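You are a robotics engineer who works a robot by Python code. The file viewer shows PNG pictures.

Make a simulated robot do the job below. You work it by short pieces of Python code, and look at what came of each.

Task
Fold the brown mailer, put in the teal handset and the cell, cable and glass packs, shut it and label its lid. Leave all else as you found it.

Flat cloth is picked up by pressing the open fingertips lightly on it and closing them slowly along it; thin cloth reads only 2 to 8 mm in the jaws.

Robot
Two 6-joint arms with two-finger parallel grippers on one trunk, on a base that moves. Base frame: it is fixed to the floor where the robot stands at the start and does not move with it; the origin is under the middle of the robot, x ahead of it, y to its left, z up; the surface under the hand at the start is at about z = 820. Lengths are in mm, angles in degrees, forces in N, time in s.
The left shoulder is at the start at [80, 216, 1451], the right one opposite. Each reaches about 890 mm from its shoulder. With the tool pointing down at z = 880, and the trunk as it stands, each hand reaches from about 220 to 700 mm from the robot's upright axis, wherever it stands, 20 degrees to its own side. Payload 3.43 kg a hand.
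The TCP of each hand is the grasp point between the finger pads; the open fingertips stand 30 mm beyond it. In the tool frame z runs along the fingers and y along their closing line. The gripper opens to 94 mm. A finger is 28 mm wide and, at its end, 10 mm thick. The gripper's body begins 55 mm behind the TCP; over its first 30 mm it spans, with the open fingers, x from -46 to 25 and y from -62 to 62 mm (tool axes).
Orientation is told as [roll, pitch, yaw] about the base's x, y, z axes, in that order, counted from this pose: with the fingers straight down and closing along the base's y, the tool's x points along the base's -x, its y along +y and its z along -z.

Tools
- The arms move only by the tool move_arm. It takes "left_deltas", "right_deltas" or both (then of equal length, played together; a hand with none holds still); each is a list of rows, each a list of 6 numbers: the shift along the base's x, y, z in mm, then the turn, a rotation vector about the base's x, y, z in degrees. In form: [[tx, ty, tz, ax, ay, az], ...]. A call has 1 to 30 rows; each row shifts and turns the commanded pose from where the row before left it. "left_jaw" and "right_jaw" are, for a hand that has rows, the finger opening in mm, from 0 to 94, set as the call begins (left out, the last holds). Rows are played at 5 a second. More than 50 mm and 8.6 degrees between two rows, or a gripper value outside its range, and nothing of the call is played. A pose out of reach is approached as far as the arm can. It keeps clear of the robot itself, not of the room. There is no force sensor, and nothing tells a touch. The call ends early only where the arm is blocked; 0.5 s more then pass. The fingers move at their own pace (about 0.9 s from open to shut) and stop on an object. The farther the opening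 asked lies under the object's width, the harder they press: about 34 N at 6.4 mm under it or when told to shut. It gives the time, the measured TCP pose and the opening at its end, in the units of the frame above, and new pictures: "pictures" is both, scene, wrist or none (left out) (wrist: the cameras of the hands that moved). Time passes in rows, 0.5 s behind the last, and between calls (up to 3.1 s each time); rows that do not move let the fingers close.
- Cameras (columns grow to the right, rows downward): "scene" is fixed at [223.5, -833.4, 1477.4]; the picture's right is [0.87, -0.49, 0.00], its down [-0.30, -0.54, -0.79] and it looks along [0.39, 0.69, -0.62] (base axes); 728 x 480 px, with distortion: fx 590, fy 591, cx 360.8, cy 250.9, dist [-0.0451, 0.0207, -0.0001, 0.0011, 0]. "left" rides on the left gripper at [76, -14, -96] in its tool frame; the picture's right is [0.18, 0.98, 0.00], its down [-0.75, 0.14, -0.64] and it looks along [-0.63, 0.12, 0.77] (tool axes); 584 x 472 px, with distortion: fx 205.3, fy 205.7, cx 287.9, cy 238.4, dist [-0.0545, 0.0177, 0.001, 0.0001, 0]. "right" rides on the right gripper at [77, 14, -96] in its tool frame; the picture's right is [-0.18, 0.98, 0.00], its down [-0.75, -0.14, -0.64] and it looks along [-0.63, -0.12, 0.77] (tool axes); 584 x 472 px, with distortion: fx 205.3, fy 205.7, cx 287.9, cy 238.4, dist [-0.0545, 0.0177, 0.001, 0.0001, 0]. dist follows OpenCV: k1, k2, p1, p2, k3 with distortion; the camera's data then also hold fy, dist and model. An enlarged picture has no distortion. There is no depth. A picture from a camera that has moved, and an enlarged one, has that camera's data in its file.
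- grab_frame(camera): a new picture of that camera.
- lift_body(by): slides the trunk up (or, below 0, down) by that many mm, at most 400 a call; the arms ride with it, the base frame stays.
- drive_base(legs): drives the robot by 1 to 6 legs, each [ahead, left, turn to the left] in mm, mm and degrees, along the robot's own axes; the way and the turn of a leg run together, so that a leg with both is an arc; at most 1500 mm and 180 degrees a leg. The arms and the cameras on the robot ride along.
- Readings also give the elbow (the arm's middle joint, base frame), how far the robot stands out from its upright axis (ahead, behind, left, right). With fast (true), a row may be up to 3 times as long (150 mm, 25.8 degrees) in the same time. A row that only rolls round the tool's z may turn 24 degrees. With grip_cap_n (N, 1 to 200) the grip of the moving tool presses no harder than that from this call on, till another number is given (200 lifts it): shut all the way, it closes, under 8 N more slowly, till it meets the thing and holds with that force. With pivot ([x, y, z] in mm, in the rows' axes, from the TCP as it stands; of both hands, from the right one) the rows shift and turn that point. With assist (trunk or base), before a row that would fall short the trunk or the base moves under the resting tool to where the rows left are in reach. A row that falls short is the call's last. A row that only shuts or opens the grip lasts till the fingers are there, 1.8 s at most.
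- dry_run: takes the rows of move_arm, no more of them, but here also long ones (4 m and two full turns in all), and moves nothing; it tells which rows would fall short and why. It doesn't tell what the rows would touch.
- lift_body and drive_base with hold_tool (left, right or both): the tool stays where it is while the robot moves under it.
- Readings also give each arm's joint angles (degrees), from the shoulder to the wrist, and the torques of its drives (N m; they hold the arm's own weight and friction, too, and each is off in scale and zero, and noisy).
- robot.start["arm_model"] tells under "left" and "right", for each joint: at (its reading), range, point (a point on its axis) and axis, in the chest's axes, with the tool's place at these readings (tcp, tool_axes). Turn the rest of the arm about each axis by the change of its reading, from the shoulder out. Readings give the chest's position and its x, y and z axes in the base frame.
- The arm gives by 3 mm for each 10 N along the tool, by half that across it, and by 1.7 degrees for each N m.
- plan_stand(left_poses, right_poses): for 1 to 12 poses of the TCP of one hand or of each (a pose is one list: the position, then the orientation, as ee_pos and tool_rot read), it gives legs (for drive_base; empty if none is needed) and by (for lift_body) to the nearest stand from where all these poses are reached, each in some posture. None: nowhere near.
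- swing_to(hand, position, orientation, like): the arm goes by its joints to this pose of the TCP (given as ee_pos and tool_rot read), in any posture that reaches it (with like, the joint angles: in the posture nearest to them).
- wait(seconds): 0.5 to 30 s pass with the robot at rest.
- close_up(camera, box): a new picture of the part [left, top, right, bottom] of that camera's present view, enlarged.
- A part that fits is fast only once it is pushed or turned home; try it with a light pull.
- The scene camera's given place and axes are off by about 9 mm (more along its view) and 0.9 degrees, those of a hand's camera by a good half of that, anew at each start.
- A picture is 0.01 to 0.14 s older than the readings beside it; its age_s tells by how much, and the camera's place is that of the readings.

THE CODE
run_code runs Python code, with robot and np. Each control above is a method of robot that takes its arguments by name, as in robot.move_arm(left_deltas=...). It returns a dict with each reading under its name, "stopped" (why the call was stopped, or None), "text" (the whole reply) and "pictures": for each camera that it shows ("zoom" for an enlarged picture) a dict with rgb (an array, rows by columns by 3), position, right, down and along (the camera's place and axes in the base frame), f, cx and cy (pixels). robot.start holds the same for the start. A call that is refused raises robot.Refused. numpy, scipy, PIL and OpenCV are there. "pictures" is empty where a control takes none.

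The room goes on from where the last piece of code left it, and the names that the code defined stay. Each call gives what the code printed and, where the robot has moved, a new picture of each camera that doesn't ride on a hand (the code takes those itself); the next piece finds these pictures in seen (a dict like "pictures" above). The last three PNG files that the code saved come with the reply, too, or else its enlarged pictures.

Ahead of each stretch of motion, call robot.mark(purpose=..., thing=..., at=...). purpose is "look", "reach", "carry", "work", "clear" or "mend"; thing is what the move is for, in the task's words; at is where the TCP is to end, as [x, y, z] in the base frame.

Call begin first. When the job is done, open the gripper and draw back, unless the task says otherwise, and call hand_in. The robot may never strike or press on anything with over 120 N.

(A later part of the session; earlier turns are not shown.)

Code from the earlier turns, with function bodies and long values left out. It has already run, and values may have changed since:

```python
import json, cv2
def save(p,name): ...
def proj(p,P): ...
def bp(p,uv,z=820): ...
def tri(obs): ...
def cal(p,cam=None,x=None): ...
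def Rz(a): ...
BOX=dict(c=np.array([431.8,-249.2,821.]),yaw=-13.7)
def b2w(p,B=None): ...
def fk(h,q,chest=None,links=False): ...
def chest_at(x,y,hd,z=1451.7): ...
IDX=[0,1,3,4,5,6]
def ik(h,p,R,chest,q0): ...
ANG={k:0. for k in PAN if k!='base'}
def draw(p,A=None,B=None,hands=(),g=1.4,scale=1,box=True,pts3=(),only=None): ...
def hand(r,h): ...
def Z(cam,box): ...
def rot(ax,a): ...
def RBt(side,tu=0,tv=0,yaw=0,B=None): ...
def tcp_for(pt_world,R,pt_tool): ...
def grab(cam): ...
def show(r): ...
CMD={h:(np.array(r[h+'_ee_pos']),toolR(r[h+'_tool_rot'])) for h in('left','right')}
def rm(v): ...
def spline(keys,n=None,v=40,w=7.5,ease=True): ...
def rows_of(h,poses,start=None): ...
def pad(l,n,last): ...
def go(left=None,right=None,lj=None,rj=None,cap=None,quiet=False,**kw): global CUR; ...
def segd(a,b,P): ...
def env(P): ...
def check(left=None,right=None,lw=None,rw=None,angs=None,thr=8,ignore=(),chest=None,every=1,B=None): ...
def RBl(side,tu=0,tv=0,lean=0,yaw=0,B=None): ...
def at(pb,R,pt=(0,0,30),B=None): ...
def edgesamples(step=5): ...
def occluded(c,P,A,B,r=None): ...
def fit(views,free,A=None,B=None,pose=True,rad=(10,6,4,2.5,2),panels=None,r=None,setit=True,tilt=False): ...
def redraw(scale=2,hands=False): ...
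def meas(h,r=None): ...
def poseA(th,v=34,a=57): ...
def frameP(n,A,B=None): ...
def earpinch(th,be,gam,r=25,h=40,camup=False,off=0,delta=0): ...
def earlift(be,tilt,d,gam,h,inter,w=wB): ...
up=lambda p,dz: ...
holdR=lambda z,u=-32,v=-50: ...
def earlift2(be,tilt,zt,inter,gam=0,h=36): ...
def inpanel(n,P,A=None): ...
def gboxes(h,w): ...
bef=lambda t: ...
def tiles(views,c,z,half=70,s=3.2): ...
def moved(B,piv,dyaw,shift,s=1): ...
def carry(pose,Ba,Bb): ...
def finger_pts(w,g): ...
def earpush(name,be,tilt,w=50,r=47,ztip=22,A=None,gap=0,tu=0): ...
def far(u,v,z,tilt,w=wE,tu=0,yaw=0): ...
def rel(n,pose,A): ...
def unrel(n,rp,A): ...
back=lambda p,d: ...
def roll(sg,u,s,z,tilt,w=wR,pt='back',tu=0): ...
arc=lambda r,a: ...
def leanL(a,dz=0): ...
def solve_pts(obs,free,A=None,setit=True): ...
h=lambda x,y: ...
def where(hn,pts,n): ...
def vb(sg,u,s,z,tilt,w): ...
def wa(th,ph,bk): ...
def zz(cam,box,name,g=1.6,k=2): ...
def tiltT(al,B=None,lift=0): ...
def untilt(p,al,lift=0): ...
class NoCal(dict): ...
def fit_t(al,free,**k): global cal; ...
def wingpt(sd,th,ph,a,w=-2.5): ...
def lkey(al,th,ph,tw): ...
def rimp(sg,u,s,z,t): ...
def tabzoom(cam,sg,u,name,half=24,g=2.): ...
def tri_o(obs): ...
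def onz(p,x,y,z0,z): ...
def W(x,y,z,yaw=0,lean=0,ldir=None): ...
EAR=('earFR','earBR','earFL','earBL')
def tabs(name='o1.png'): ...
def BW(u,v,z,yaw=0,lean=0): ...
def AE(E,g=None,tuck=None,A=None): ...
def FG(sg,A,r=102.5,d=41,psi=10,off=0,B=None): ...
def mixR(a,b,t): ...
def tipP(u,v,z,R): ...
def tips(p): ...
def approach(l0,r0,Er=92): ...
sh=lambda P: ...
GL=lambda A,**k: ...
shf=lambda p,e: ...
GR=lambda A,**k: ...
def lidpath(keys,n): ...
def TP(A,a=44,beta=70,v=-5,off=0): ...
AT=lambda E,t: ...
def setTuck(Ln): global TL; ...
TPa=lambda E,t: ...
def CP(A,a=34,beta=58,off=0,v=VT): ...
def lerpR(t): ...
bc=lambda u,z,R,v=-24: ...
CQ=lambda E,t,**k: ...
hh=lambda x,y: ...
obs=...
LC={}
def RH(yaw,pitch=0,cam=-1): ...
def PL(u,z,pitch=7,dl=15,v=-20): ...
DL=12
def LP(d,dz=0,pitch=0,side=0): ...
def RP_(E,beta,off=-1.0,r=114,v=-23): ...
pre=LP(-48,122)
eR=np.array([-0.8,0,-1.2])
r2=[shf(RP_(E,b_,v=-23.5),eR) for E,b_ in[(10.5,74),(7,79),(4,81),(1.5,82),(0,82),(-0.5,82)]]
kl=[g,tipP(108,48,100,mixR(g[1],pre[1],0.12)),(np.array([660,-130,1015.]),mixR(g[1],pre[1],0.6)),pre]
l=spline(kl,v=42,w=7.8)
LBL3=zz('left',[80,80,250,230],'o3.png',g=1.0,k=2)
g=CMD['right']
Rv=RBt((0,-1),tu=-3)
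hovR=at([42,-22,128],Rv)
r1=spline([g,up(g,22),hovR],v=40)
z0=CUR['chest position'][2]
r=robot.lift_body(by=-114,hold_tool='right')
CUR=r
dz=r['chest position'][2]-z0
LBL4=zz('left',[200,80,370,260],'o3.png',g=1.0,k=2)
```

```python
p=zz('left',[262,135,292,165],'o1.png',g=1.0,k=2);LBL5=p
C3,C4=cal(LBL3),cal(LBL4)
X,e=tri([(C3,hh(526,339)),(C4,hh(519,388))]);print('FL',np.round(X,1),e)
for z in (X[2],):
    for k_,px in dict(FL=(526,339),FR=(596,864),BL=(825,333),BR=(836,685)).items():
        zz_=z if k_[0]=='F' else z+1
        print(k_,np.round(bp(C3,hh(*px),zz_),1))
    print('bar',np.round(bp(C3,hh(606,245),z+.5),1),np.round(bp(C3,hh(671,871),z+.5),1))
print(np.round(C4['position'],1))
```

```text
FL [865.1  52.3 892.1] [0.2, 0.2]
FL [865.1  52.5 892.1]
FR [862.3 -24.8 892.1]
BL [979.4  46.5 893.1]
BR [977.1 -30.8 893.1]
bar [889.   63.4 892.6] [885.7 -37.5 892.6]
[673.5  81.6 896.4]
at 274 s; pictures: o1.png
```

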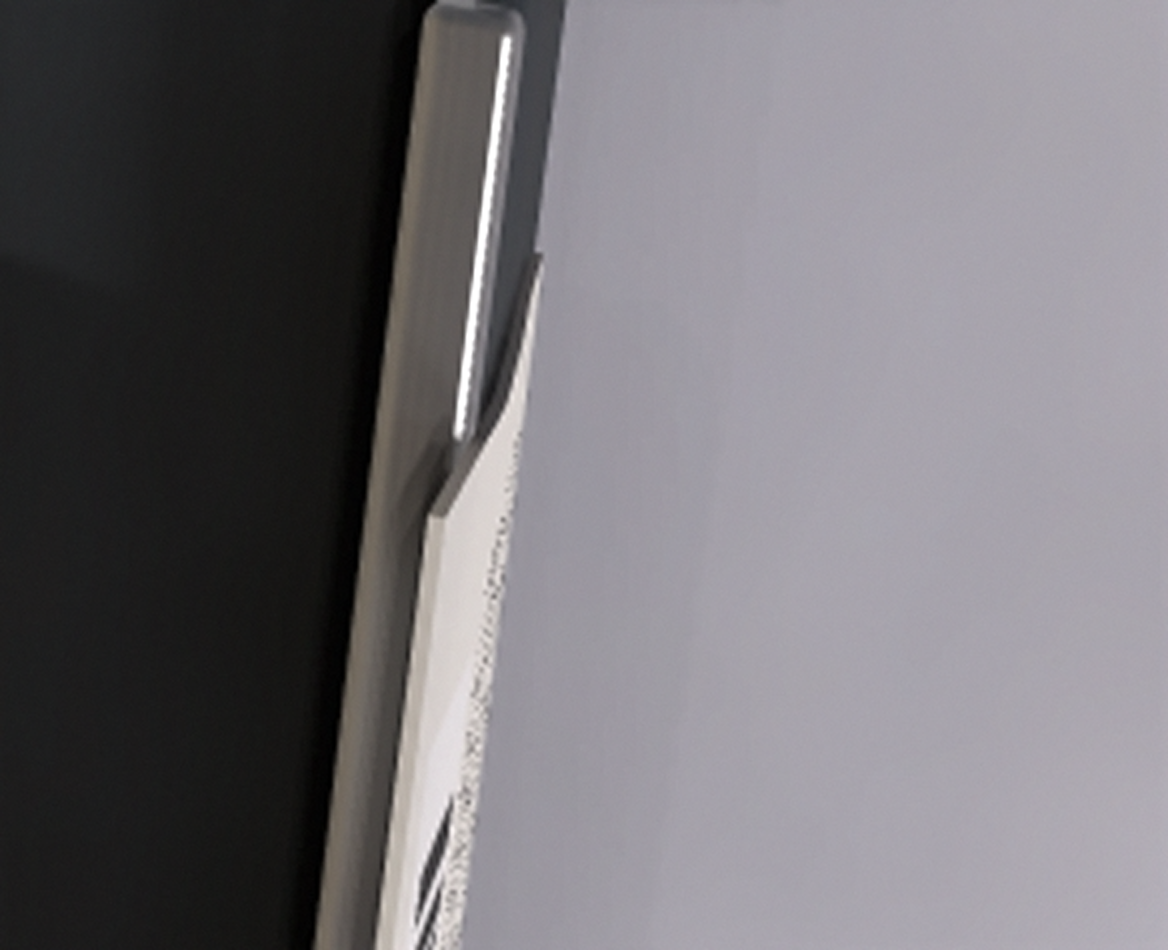

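```python
LE=np.array([863.7,13.8,892.4]);LY=-2.8;eL=np.array([-1.5,2.0,-0.3])
gp=shf(LP(15),eL)
l=spline([CMD['left'],shf(LP(-22,2),eL),gp],v=22)
check(l,None,24,40,thr=12,ignore=EAR)
print(robot.dry_run(left_deltas=rows_of('left',l))['text'])
go(l,lj=24)
m=meas('left');print('tips rel. label edge',np.round(Rz(-LY)@(m[0]+m[1][:,2]*30-LE),1))
LBL6=zz('left',[230,110,370,270],'o1.png',g=1.0,k=2)
p=zz('scene',[380,110,520,210],'o2.png',g=1.3,k=2)
```

```text
0 |L J[  14   14   64 -109  -31   22] |R J[ -18   35   82    0 -114  -90]
 1 |L J[  14   18   57 -115  -33   29] |R J[ -18   35   82    0 -114  -90]
 2 |L J[  14   22   50 -118  -34   33] |R J[ -18   35   82    0 -114  -90]
 3 |L J[  15   27   42 -123  -35   39] |R J[ -18   35   82    0 -114  -90]
 4 |L J[  15   29   38 -125  -36   41] |R J[ -18   35   82    0 -114  -90]
every row is in reach
t 275.9 stopped None
  left [849.5   6.7 892.3] [90.0, 0.4, -80.8] w 24.2 B [300.5 445.4  70. ] err [-1.1  0.4 -0.4] rot 0.4 
     q [15.2, 28.2, 0.0, 39.7, -125.0, -35.3, 40.1] tq [-0.03, 14.78, 1.37, 5.81, -0.74, -0.55, 0.08]
  right [ 473.2 -374.2  979.7] [-3.2, 0.2, 74.4] w 40.0 B [ 41.2 -23.  157.4] err [ 0.5 -1.2 -0.6] rot 0.3 
     q [-18.6, 34.8, 0.0, 82.5, -0.2, -114.0, -90.3] tq [-0.21, 20.31, -0.29, 6.03, 0.14, 0.18, 0.2]
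  chest [0.7, 0.2, 1347.7] [-1.5, -1.2, -34.4]
tips rel. label edge [15.5 -1.5 -0.1]
at 276 s; pictures: scene, o1.png, o2.png
```

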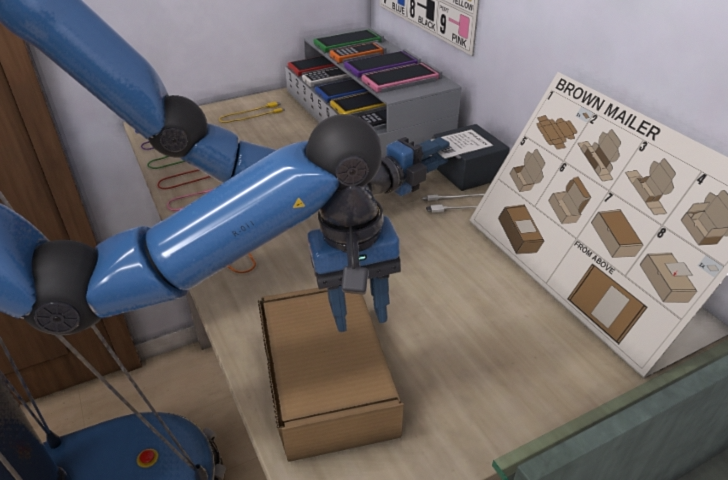

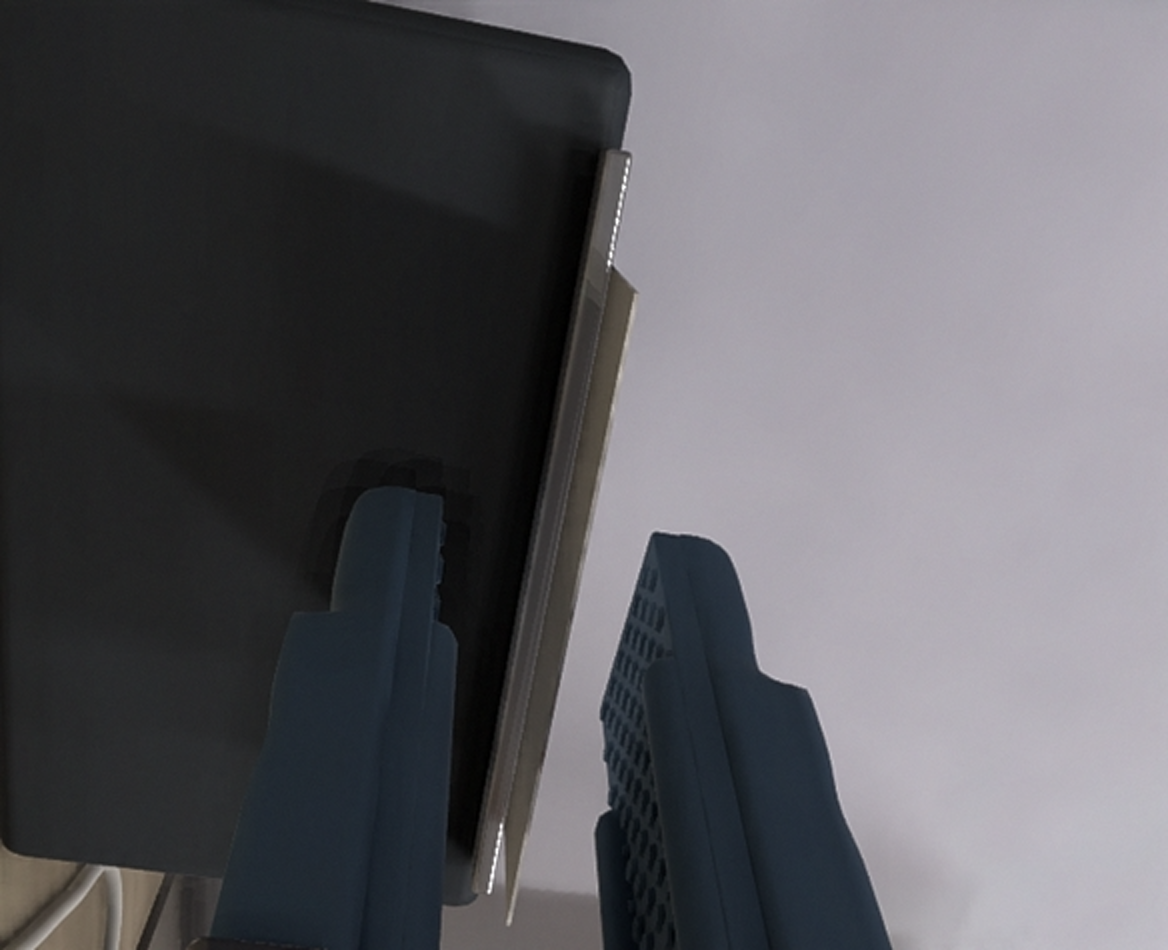

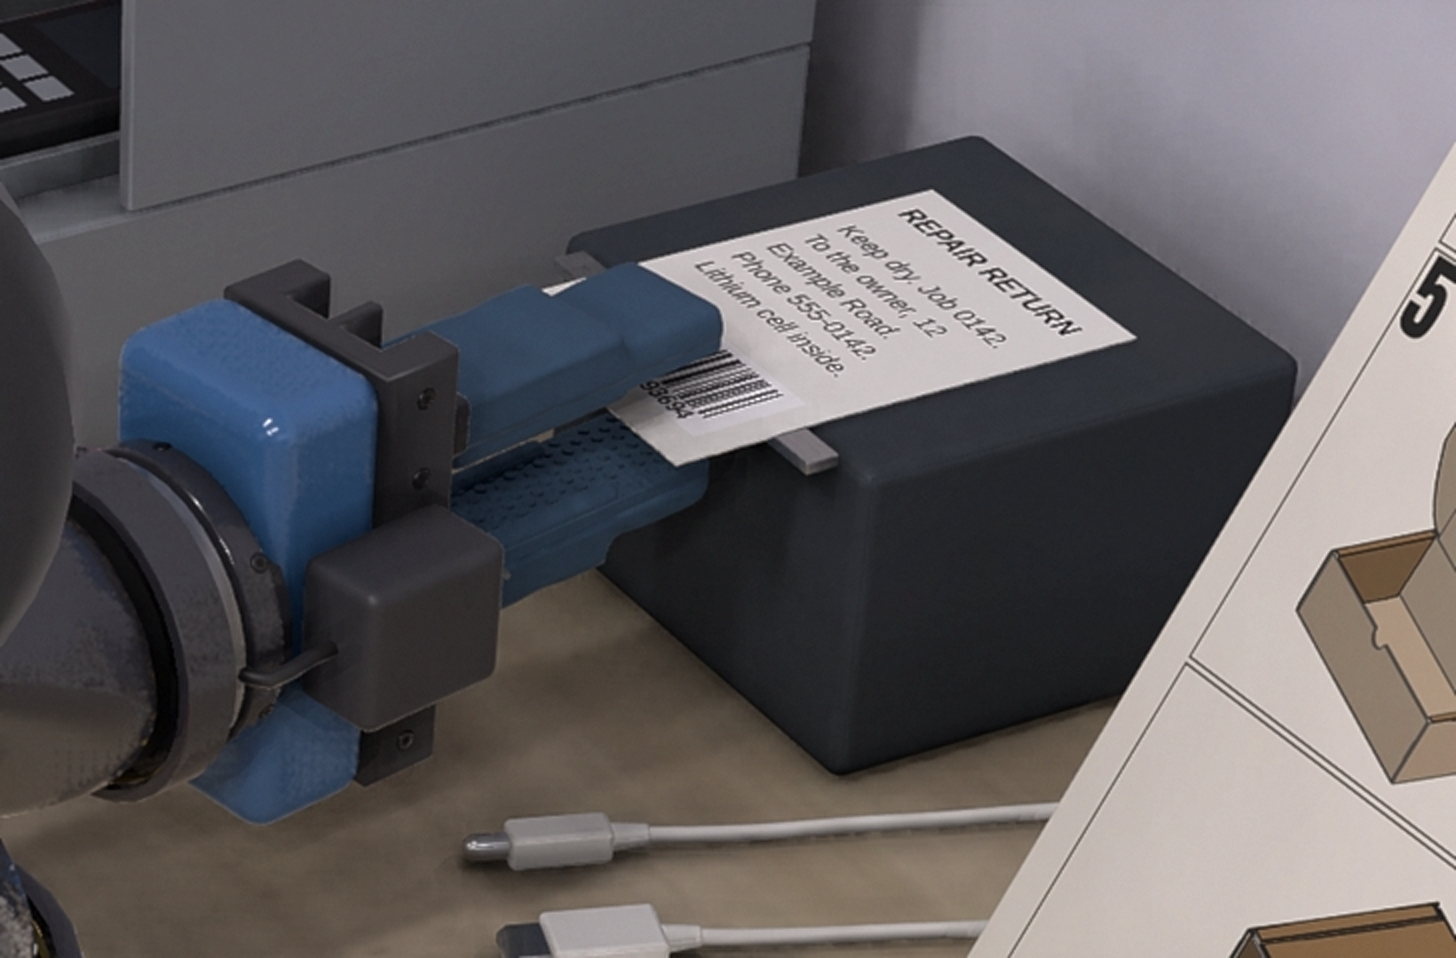

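```python
go([CMD['left']]*4,lj=0)
GRIP=meas('left')
LBL7=Z('left',[230,110,370,270])
robot.mark(purpose='carry',thing='label',at=[float(x) for x in at([-42,-20,84],RH(BOX['yaw']+DL,0,1))[0]])
l=spline([CMD['left'],shf(LP(14,10),eL),shf(LP(6,26),eL)],n=4)
go(l)
save(cv2.resize(LBL7['rgb'],None,fx=2,fy=2),'o3.png')
p=zz('left',[200,110,370,270],'o1.png',g=1.0,k=2)
p=zz('scene',[380,100,520,200],'o2.png',g=1.3,k=2)
```

```text
t 277.3 stopped None
  left [848.4   7.1 893.4] [90.1, 0.3, -80.8] w 3.1 B [299.3 445.5  71.1] err [-2.2  0.8  0.7] rot 0.3 
     q [15.2, 28.2, 0.0, 40.0, -124.7, -35.2, 39.9] tq [0.3, 12.27, 1.31, 4.15, -0.47, -0.38, 0.22]
  right [ 473.2 -374.4  979.4] [-3.2, 0.2, 74.4] w 40.0 B [ 41.2 -23.2 157.1] err [ 0.5 -1.4 -0.9] rot 0.3 
     q [-18.6, 34.8, 0.0, 82.4, -0.2, -114.0, -90.3] tq [-0.07, 19.73, -0.05, 5.92, 0.12, 0.27, 0.13]
  chest [0.6, 0.1, 1347.7] [-1.5, -1.2, -34.4]
t 278.5 stopped None
  left [841.    8.3 906. ] [87.2, 1.0, -80.9] w 3.4 B [291.9 444.7  83.7] err [ -0.6   1.6 -12.7] rot 3.0 
     q [15.0, 23.0, 0.0, 53.3, -109.1, -30.2, 22.2] tq [-1.01, 25.12, 1.29, 15.44, -2.53, -2.22, 0.54]
  right [ 475.3 -372.7  978.5] [-3.1, 0.2, 74.5] w 40.0 B [ 42.8 -21.  156.2] err [ 2.6  0.3 -1.8] rot 0.3 
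     q [-18.5, 34.9, 0.0, 82.5, -0.2, -114.0, -90.4] tq [-0.5, 19.01, -0.4, 6.12, 0.15, 0.21, 0.19]
  chest [3.9, 1.0, 1347.7] [-1.6, -1.2, -34.4]
at 278 s; pictures: scene, o3.png, o1.png, o2.png
```

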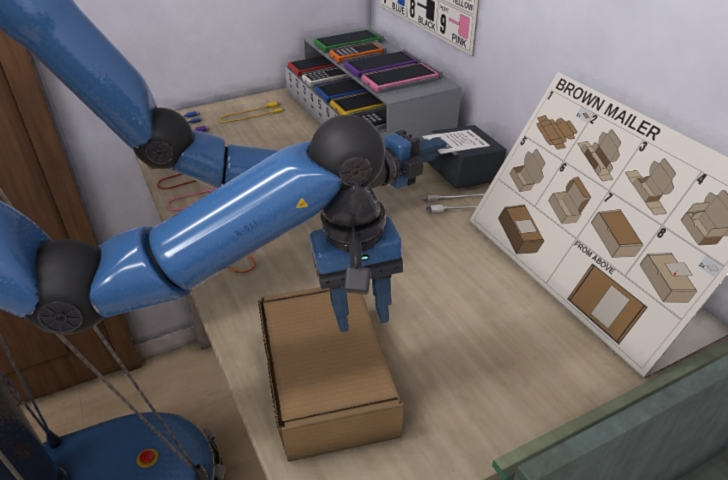

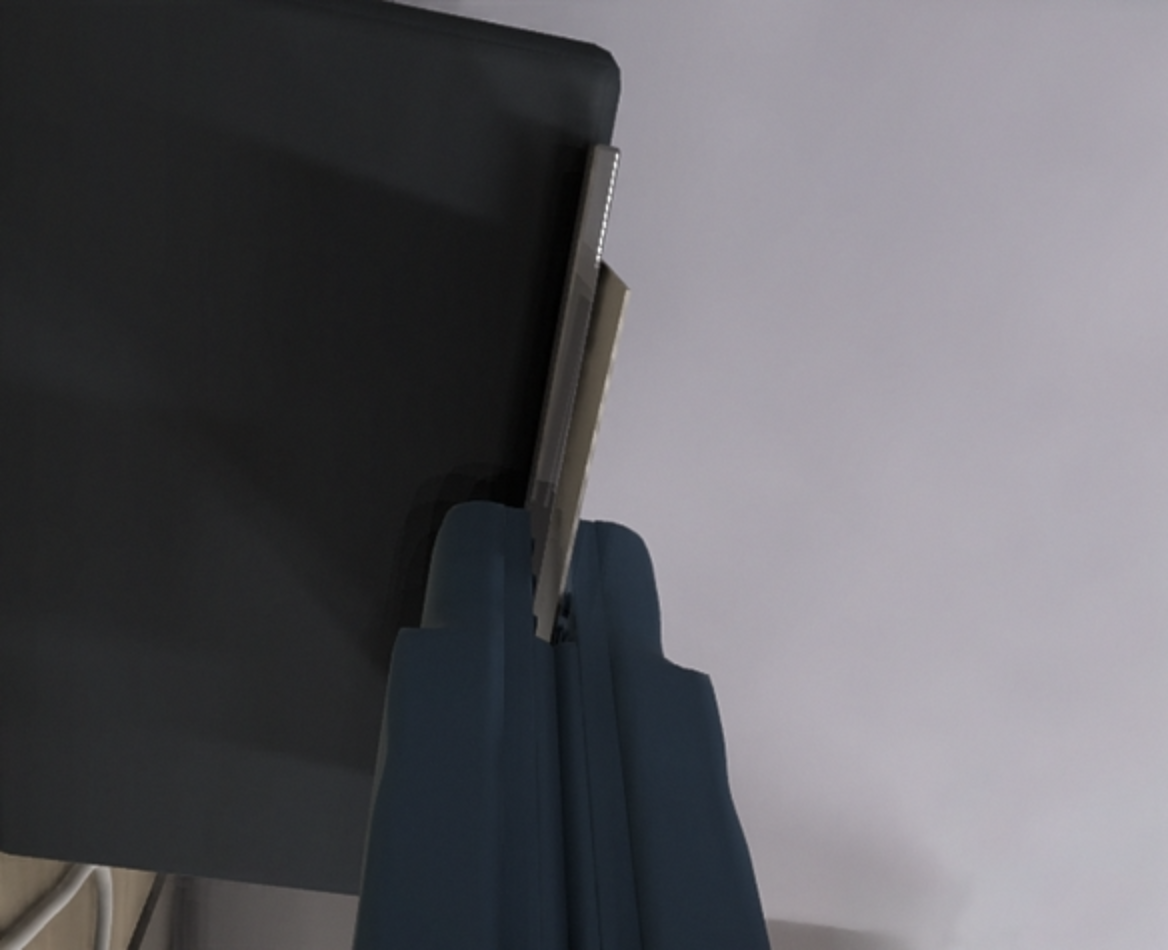

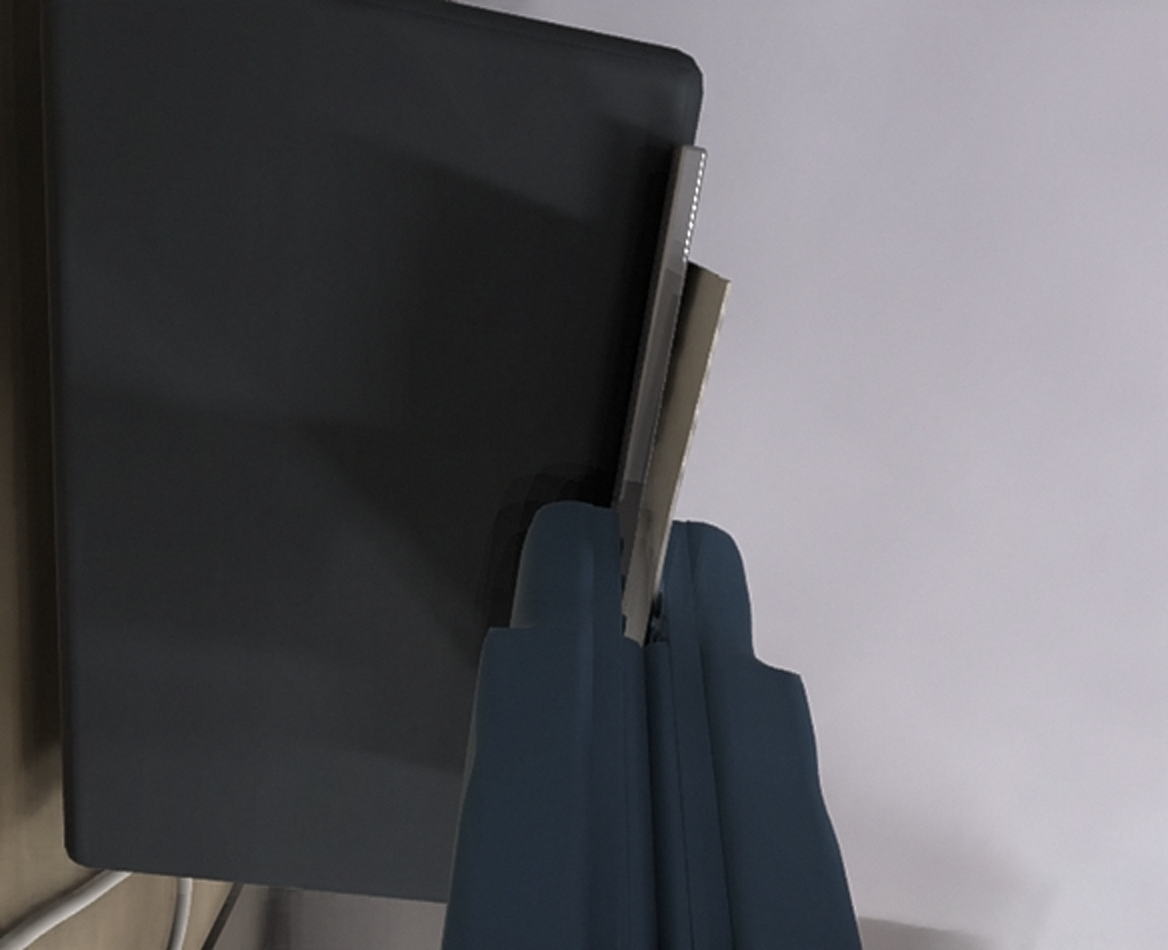

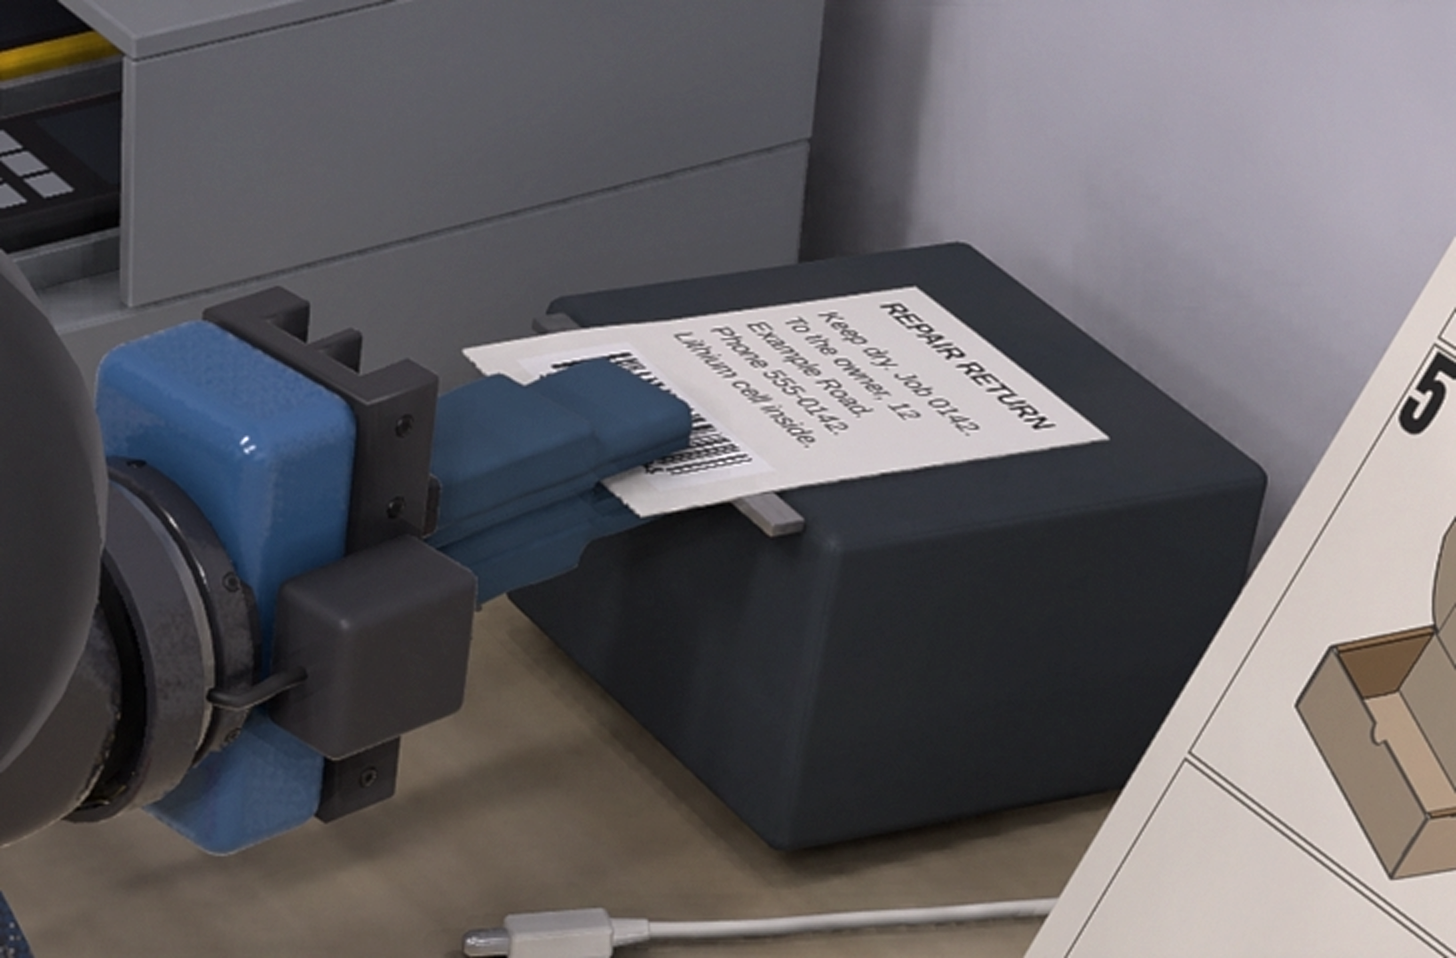

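```python
robot.mark(purpose='mend',thing='label printer (set back down), then label',at=[float(x) for x in gp[0]])
l=spline([CMD['left'],shf(LP(13,10),eL),gp],n=5)
go(l+[gp])
g2=shf(LP(8.5),eL)
go([gp]*3+[g2,g2],lj=12)
m=meas('left');print('tips rel. label edge',np.round(Rz(-LY)@(m[0]+m[1][:,2]*30-LE),1))
p=zz('left',[230,110,370,270],'o1.png',g=1.2,k=2);LBL8=p
LBS1=zz('scene',[380,110,520,210],'o2.png',g=1.3,k=2)
```

```text
t 279.9 stopped None
  left [847.1   6.1 893.9] [90.0, 0.4, -81.0] w 3.1 B [298.4 444.2  71.6] err [-3.5 -0.2  1.2] rot 0.4 
     q [15.0, 28.0, 0.0, 40.3, -124.5, -35.1, 39.7] tq [2.27, 20.37, 1.2, 7.96, -0.93, -0.83, 0.21]
  right [ 471.5 -371.9  979.3] [-3.3, 0.1, 74.5] w 40.0 B [ 38.9 -21.2 157. ] err [-1.2  1.1 -1. ] rot 0.4 
     q [-18.5, 34.8, 0.0, 82.5, -0.2, -113.9, -90.4] tq [-0.54, 19.25, -0.1, 6.62, 0.14, 0.15, 0.14]
  chest [-1.3, -1.0, 1347.0] [-1.6, -1.2, -34.4]
t 281.7 stopped None
  left [841.6   7.7 892.4] [90.0, 0.4, -80.6] w 11.9 B [292.6 444.3  70.1] err [-2.5  1.1 -0.3] rot 0.4 
     q [14.9, 26.8, 0.0, 42.2, -122.9, -35.2, 38.0] tq [0.23, 14.99, 1.28, 5.71, -0.9, -0.6, 0.13]
  right [ 472.4 -373.   978.9] [-3.3, 0.2, 74.4] w 40.0 B [ 40.1 -22.1 156.6] err [-0.3  0.  -1.4] rot 0.4 
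     q [-18.5, 34.8, 0.0, 82.5, -0.2, -114.0, -90.4] tq [-0.14, 19.72, -0.27, 6.47, 0.14, 0.17, 0.14]
  chest [-0.8, 0.1, 1347.9] [-1.5, -1.2, -34.4]
tips rel. label edge [ 7.5 -0.8  0. ]
at 282 s; pictures: scene, o1.png, o2.png
```

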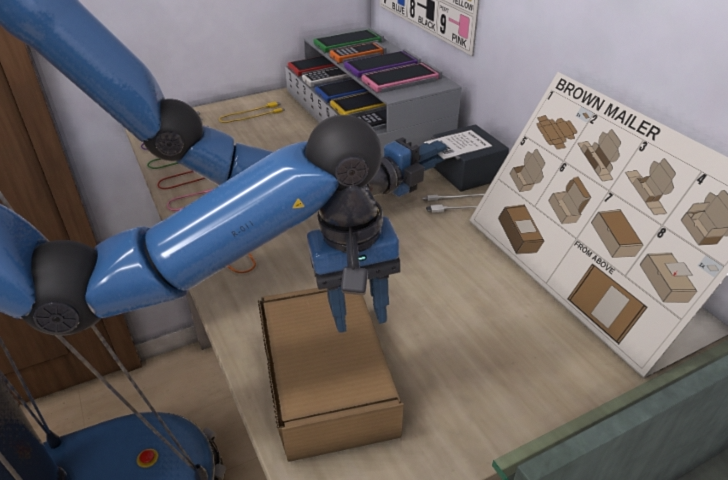

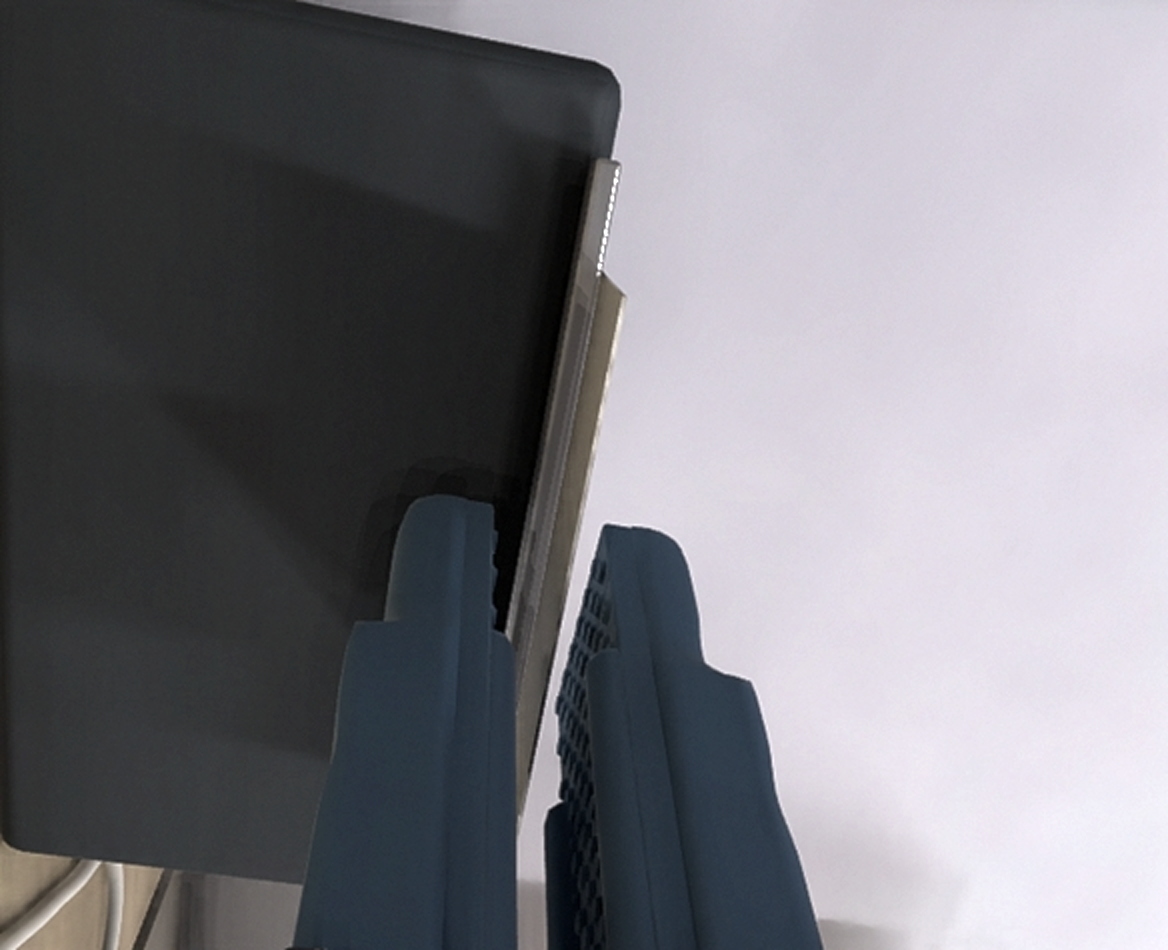

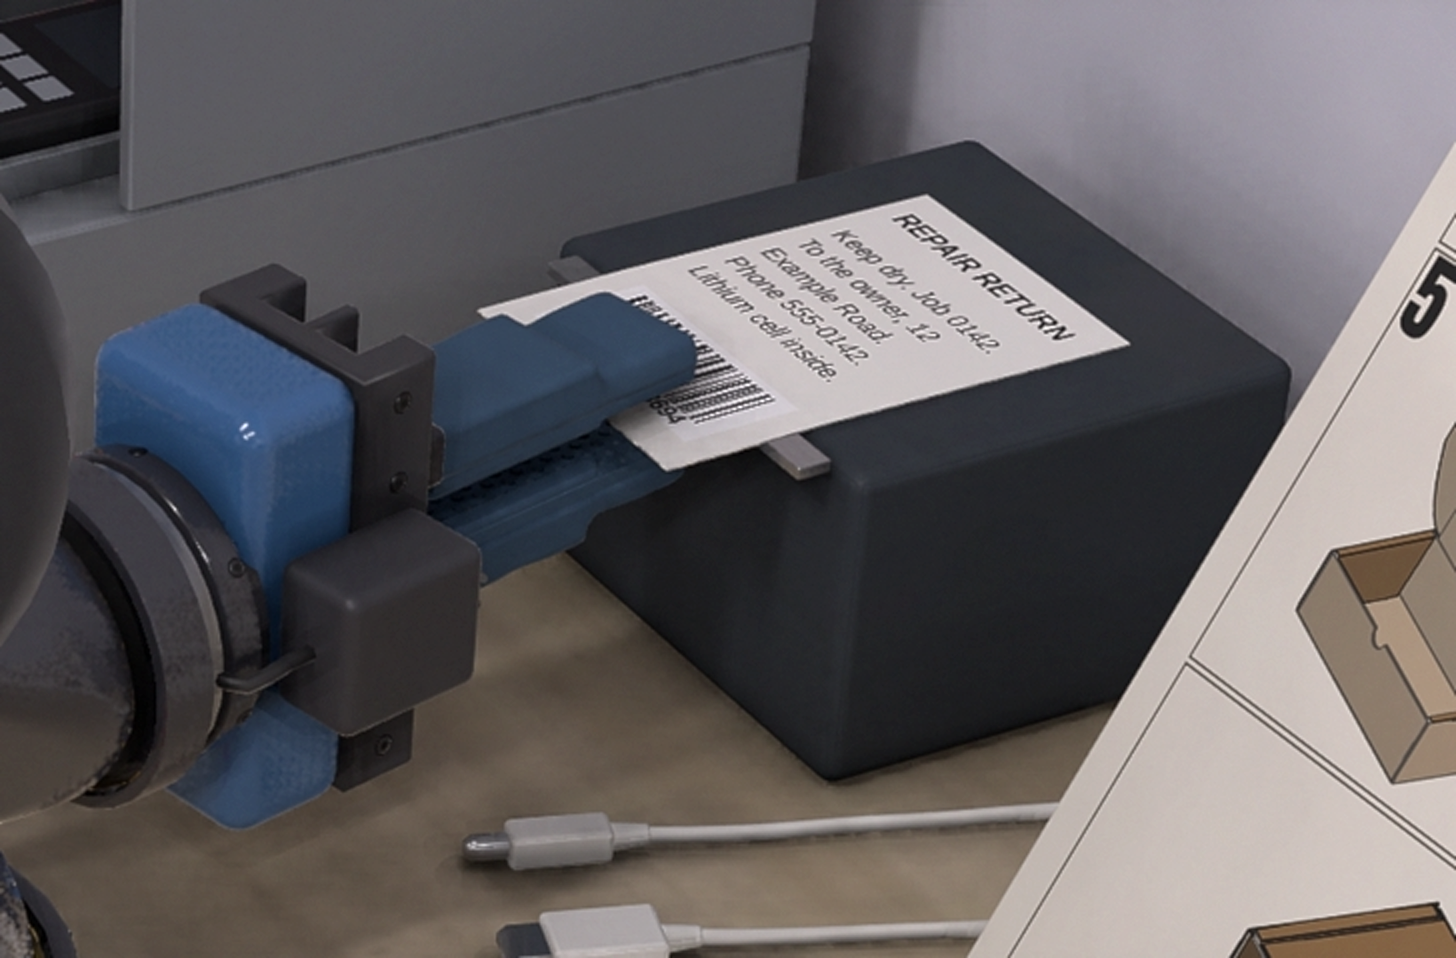

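```python
p=cal(Z('scene',[420,130,480,172]));LBS2=p
m=meas('left')
im=draw(p,scale=2,g=1.4,box=False,hands=[hand(CUR,'left')]);save(im,'o1.png')
Cq=cal(LBS1)
pts={k_:bp(Cq,hh(*px),892.8) for k_,px in dict(FL=(479,308),FR=(668,471),BL=(927,195),BR=(1130,343),barR=(799,469),barL=(549,263)).items()}
for k_,P in pts.items(): print(k_,np.round(P,1),'tool',np.round((P-m[0])@m[1],1))
C8=cal(LBL8);print('FL px',proj(C8,pts['FL'])*2,'barL px',proj(C8,pts['barL'])*2)
```

```text
FL [860.3  55.1 892.8] tool [43.7  0.1 26.2]
FR [855.  -22.2 892.8] tool [-31.7   0.6   8.3]
BL [975.1  48.8 892.8] tool [ 18.8   0.3 138.4]
BR [970.9 -26.8 892.8] tool [-55.2   0.8 121.9]
barR [878.6 -34.9 892.8] tool [-48.1   0.7  29.6]
barL [884.8  64.4 892.8] tool [48.9  0.1 51.9]
FL px [631.75 265.6 ] barL px [625.53 145.59]
at 282 s; pictures: o1.png
```

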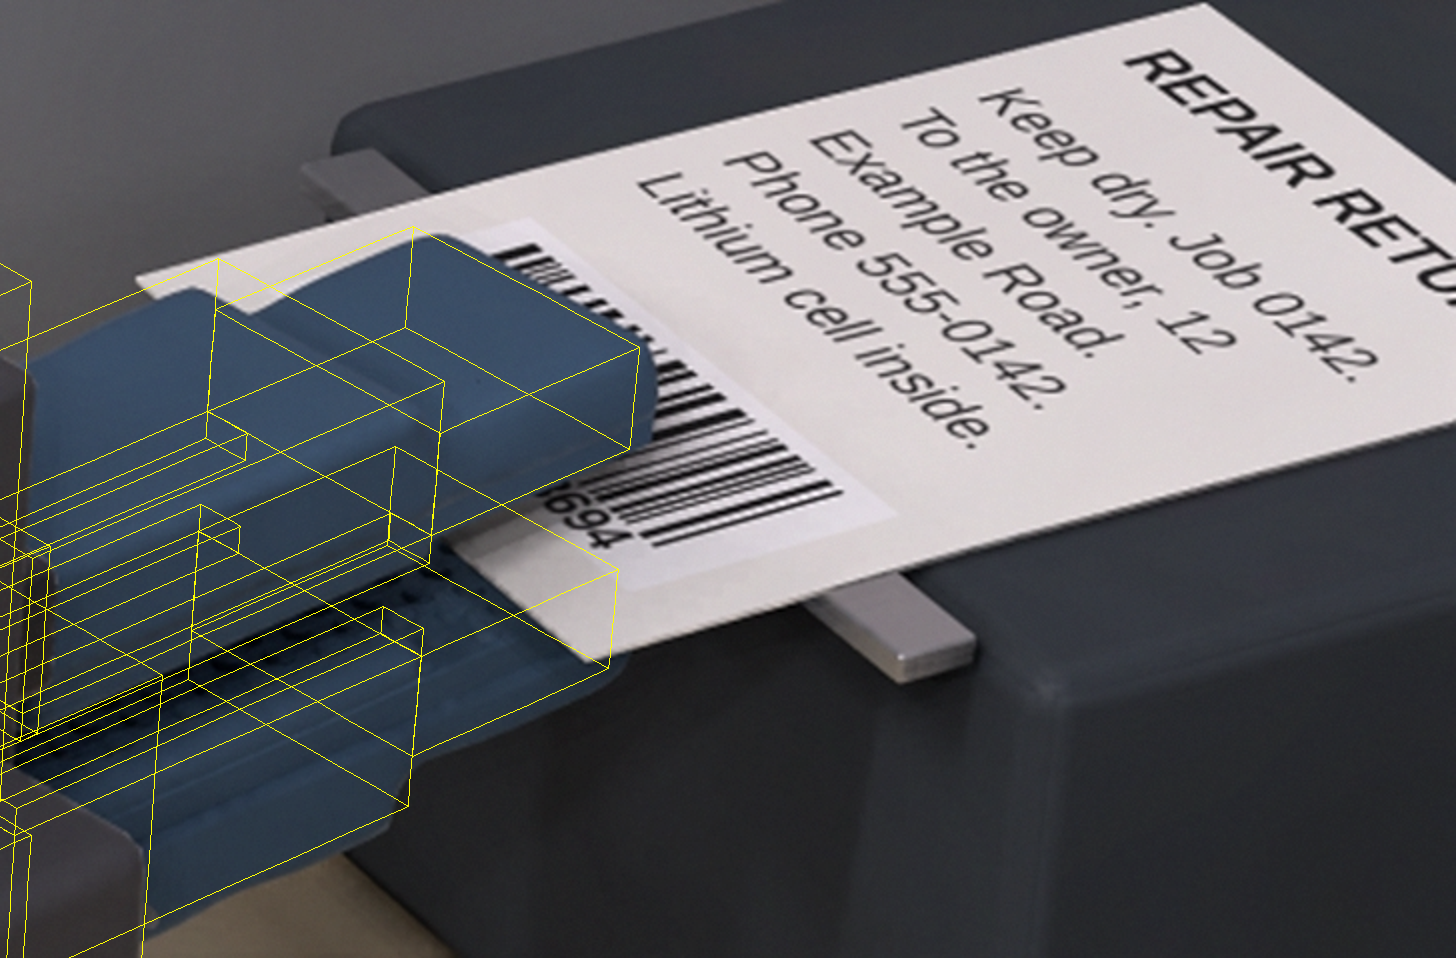

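```python
robot.mark(purpose='reach',thing='label',at=[float(x) for x in g2[0]])
r=go([g2]*3,lj=0)
GRIP=meas('left')
LT={k_:(P-GRIP[0])@GRIP[1] for k_,P in pts.items()}
if r['left_gripper_width']<1.5:
    robot.mark(purpose='carry',thing='label',at=[float(x) for x in at([-42,-20,84],RH(BOX['yaw']+DL,0,1))[0]])
    l=spline([CMD['left'],shf(LP(8,8),eL),shf(LP(4,20),eL)],n=4)
    go(l)
p=zz('left',[200,110,370,270],'o1.png',g=1.0,k=2)
p=zz('scene',[380,100,520,200],'o2.png',g=1.3,k=2)
```

```text
t 282.9 stopped None
  left [842.1   7.9 895.3] [90.4, 0.3, -80.5] w 0.4 B [293.1 444.6  73. ] err [-2.   1.3  2.6] rot 0.6 
     q [14.9, 27.0, 0.0, 42.2, -123.2, -35.4, 38.4] tq [-0.08, 11.97, 1.27, 4.1, -0.61, -0.13, 0.07]
  right [ 472.4 -373.   978.9] [-3.3, 0.2, 74.4] w 40.0 B [ 40.1 -22.1 156.6] err [-0.3  0.  -1.4] rot 0.4 
     q [-18.5, 34.8, 0.0, 82.5, -0.2, -114.0, -90.4] tq [-0.38, 19.79, -0.33, 6.47, 0.09, 0.17, 0.15]
  chest [-0.8, 0.1, 1347.9] [-1.5, -1.2, -34.4]
t 284.0 stopped None
  left [838.    8.4 913.5] [90.0, 0.4, -80.5] w 0.4 B [289.  444.   91.2] err [-1.6  1.6  0.8] rot 0.5 
     q [14.7, 23.3, 0.0, 52.0, -114.4, -32.3, 27.9] tq [0.0, 14.32, 1.27, 5.72, -0.93, -0.44, 0.16]
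  right [ 472.9 -373.   978.8] [-3.3, 0.2, 74.4] w 40.0 B [ 40.6 -21.9 156.5] err [ 0.2  0.  -1.5] rot 0.4 
     q [-18.5, 34.8, 0.0, 82.5, -0.2, -114.0, -90.4] tq [-0.57, 19.58, -0.38, 6.51, 0.15, 0.17, 0.14]
  chest [1.1, -0.9, 1347.4] [-1.5, -1.2, -34.4]
at 284 s; pictures: scene, o1.png, o2.png
```

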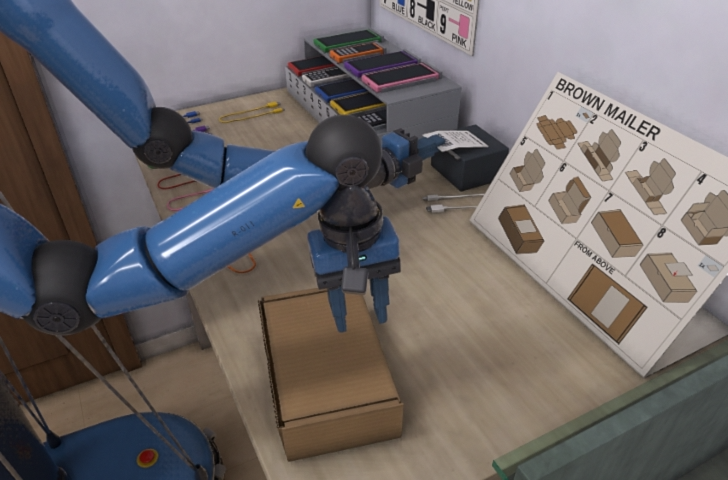

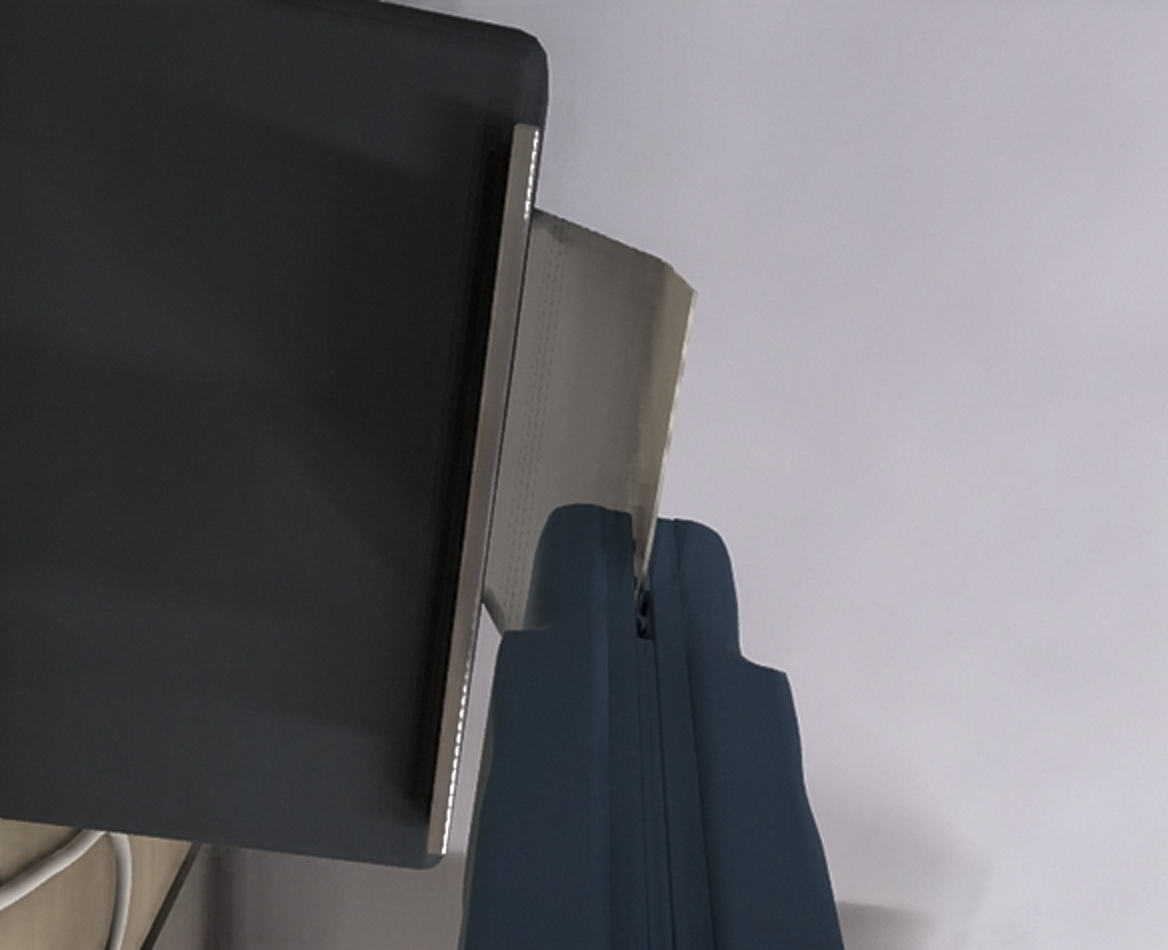

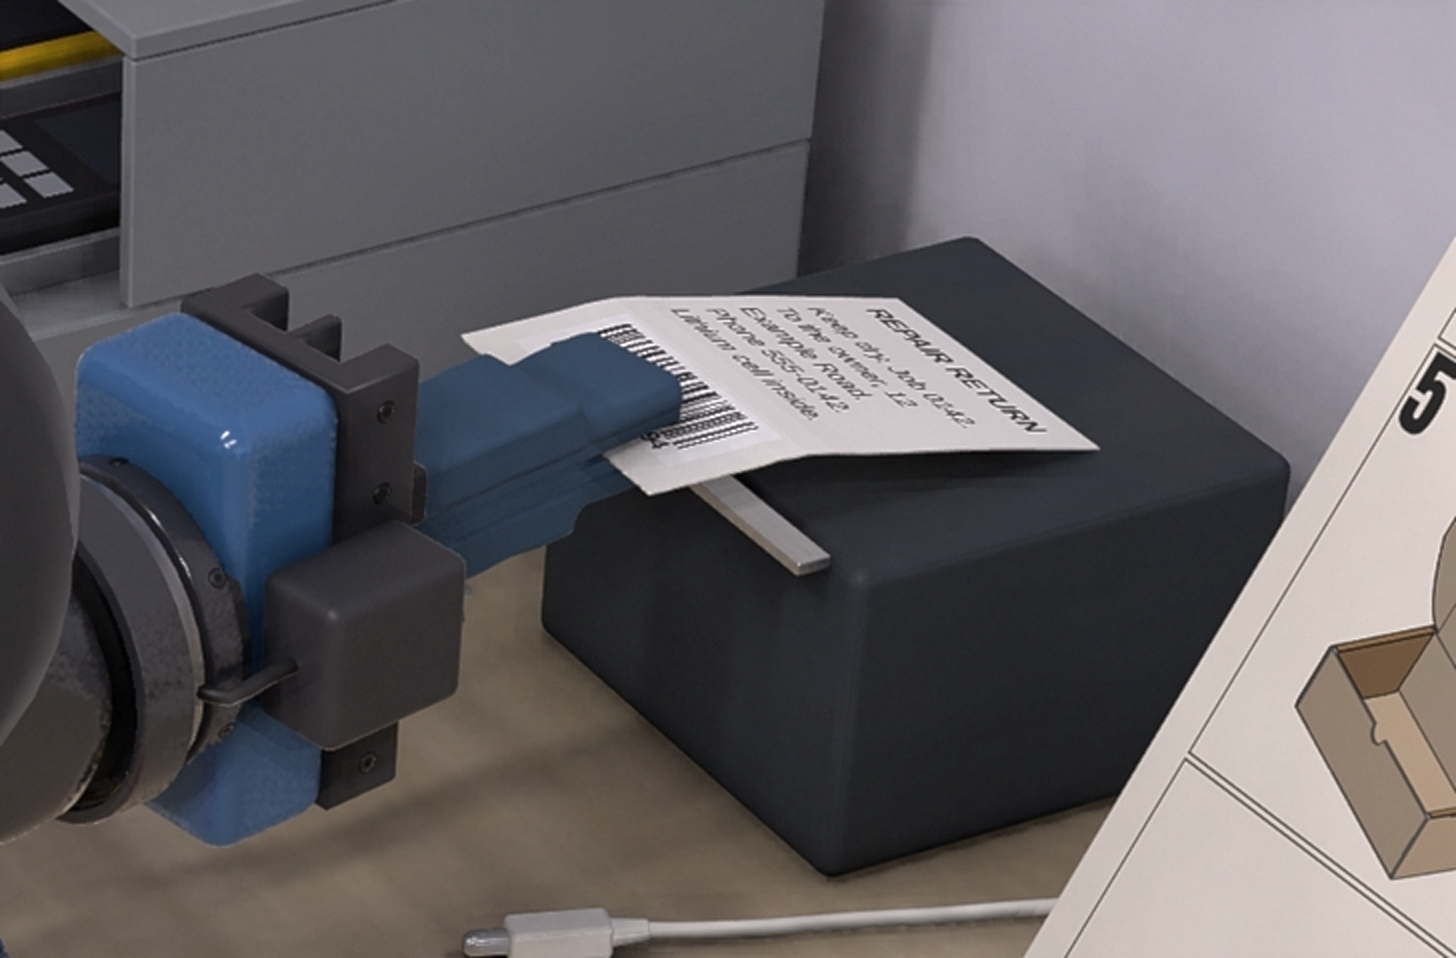

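```python
LF=(LT['FL']+LT['FR'])/2;LF[1]=0;ax=(LT['BL']+LT['BR']-LT['FL']-LT['FR'])/2;DL2=np.degrees(np.arctan2(-ax[0],ax[2]));print(np.round(LF,1),DL2)
def LPL(u,z,th=0,v=-20):
    "middle of the label's held edge at u,v,z; th: nose down"
    R=Rz(BOX['yaw'])@rot([0,1,0],th)@RH(DL2,0,1);return (tcp_for(b2w([u,v,z]),R,LF),R)
def armgap(pl,pr,zc):
    ch=chest_at(-0.7,-0.3,-34.4,zc);o={}
    for h_,p in(('left',pl),('right',pr)):
        q0=np.array(CUR[h_+'_joint angles']) if h_=='right' else np.array([-58,20,0,60,-84,-88,5.])
        q,e=ik(h_,*p,ch,q0);Lk=fk(h_,q,ch,True)[2];o[h_]=(q,e,Lk)
    L,R_=o['left'][2],o['right'][2]
    PL_=np.vstack([np.linspace(L[3],L[5],20),np.linspace(L[5],pl[0]-pl[1][:,2]*60,10)])
    d=min(segd(R_[3],R_[5],PL_),segd(R_[1],R_[3],PL_))
    print(zc,'L',np.round(o['left'][0][IDX]),'%.0f'%o['left'][1],'R',np.round(o['right'][0][IDX]),'%.0f'%o['right'][1],'axis gap %.0f'%d,'R elbow',np.round(R_[3]))
pr=at([38,-20,66],Rv)
for zc in (1348,1385,1400,1415):
    armgap(LPL(-48,120),at([42,-22,128],Rv),zc);armgap(LPL(-56,83,10),pr,zc);armgap(LPL(-90,95,10),pr,zc)
```

```text
[ 5.8  0.  16.7] 12.194881378042147
1348 L [-58.  21.  61. -90. -89.   8.] 0 R [ -19.   35.   82.    0. -114.  -90.] 0 axis gap 114 R elbow [ 174. -288. 1073.]
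1348 L [-59.  21.  62. -80. -89.   5.] 0 R [ -19.   32.   77.   -0. -105.  -90.] 0 axis gap 99 R elbow [ 157. -283. 1059.]
1348 L [-63.  19.  67. -80. -93.   3.] 0 R [ -19.   32.   77.   -0. -105.  -90.] 0 axis gap 95 R elbow [ 157. -283. 1059.]
1385 L [-58.  24.  50. -90. -89.  16.] 0 R [ -19.   33.   78.    0. -109.  -90.] 0 axis gap 127 R elbow [ 165. -286. 1102.]
1385 L [-59.  23.  51. -81. -87.  14.] 0 R [-19.  31.  72.  -0. -99. -90.] 0 axis gap 117 R elbow [ 153. -281. 1092.]
1385 L [-63.  21.  57. -80. -92.  11.] 0 R [-19.  31.  72.  -0. -99. -90.] 0 axis gap 115 R elbow [ 153. -281. 1092.]
1400 L [-58.  25.  44. -90. -89.  21.] 0 R [ -19.   33.   77.    0. -106.  -90.] 0 axis gap 129 R elbow [ 162. -285. 1115.]
1400 L [-59.  25.  45. -81. -86.  18.] 0 R [-19.  30.  69.  -0. -97. -90.] 0 axis gap 121 R elbow [ 152. -281. 1106.]
1400 L [-63.  22.  52. -80. -91.  14.] 0 R [-19.  30.  69.  -0. -97. -90.] 0 axis gap 122 R elbow [ 152. -281. 1106.]
1415 L [-58.  28.  37. -90. -89.  25.] 0 R [ -19.   32.   75.    0. -104.  -90.] 0 axis gap 129 R elbow [ 160. -284. 1128.]
1415 L [-59.  27.  38. -81. -86.  22.] 0 R [-19.  30.  67.  -0. -94. -90.] 0 axis gap 123 R elbow [ 151. -281. 1121.]
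1415 L [-63.  24.  46. -79. -90.  18.] 0 R [-19.  30.  67.  -0. -94. -90.] 0 axis gap 127 R elbow [ 151. -281. 1121.]
at 284 s; pictures: none, as the robot has not moved
```

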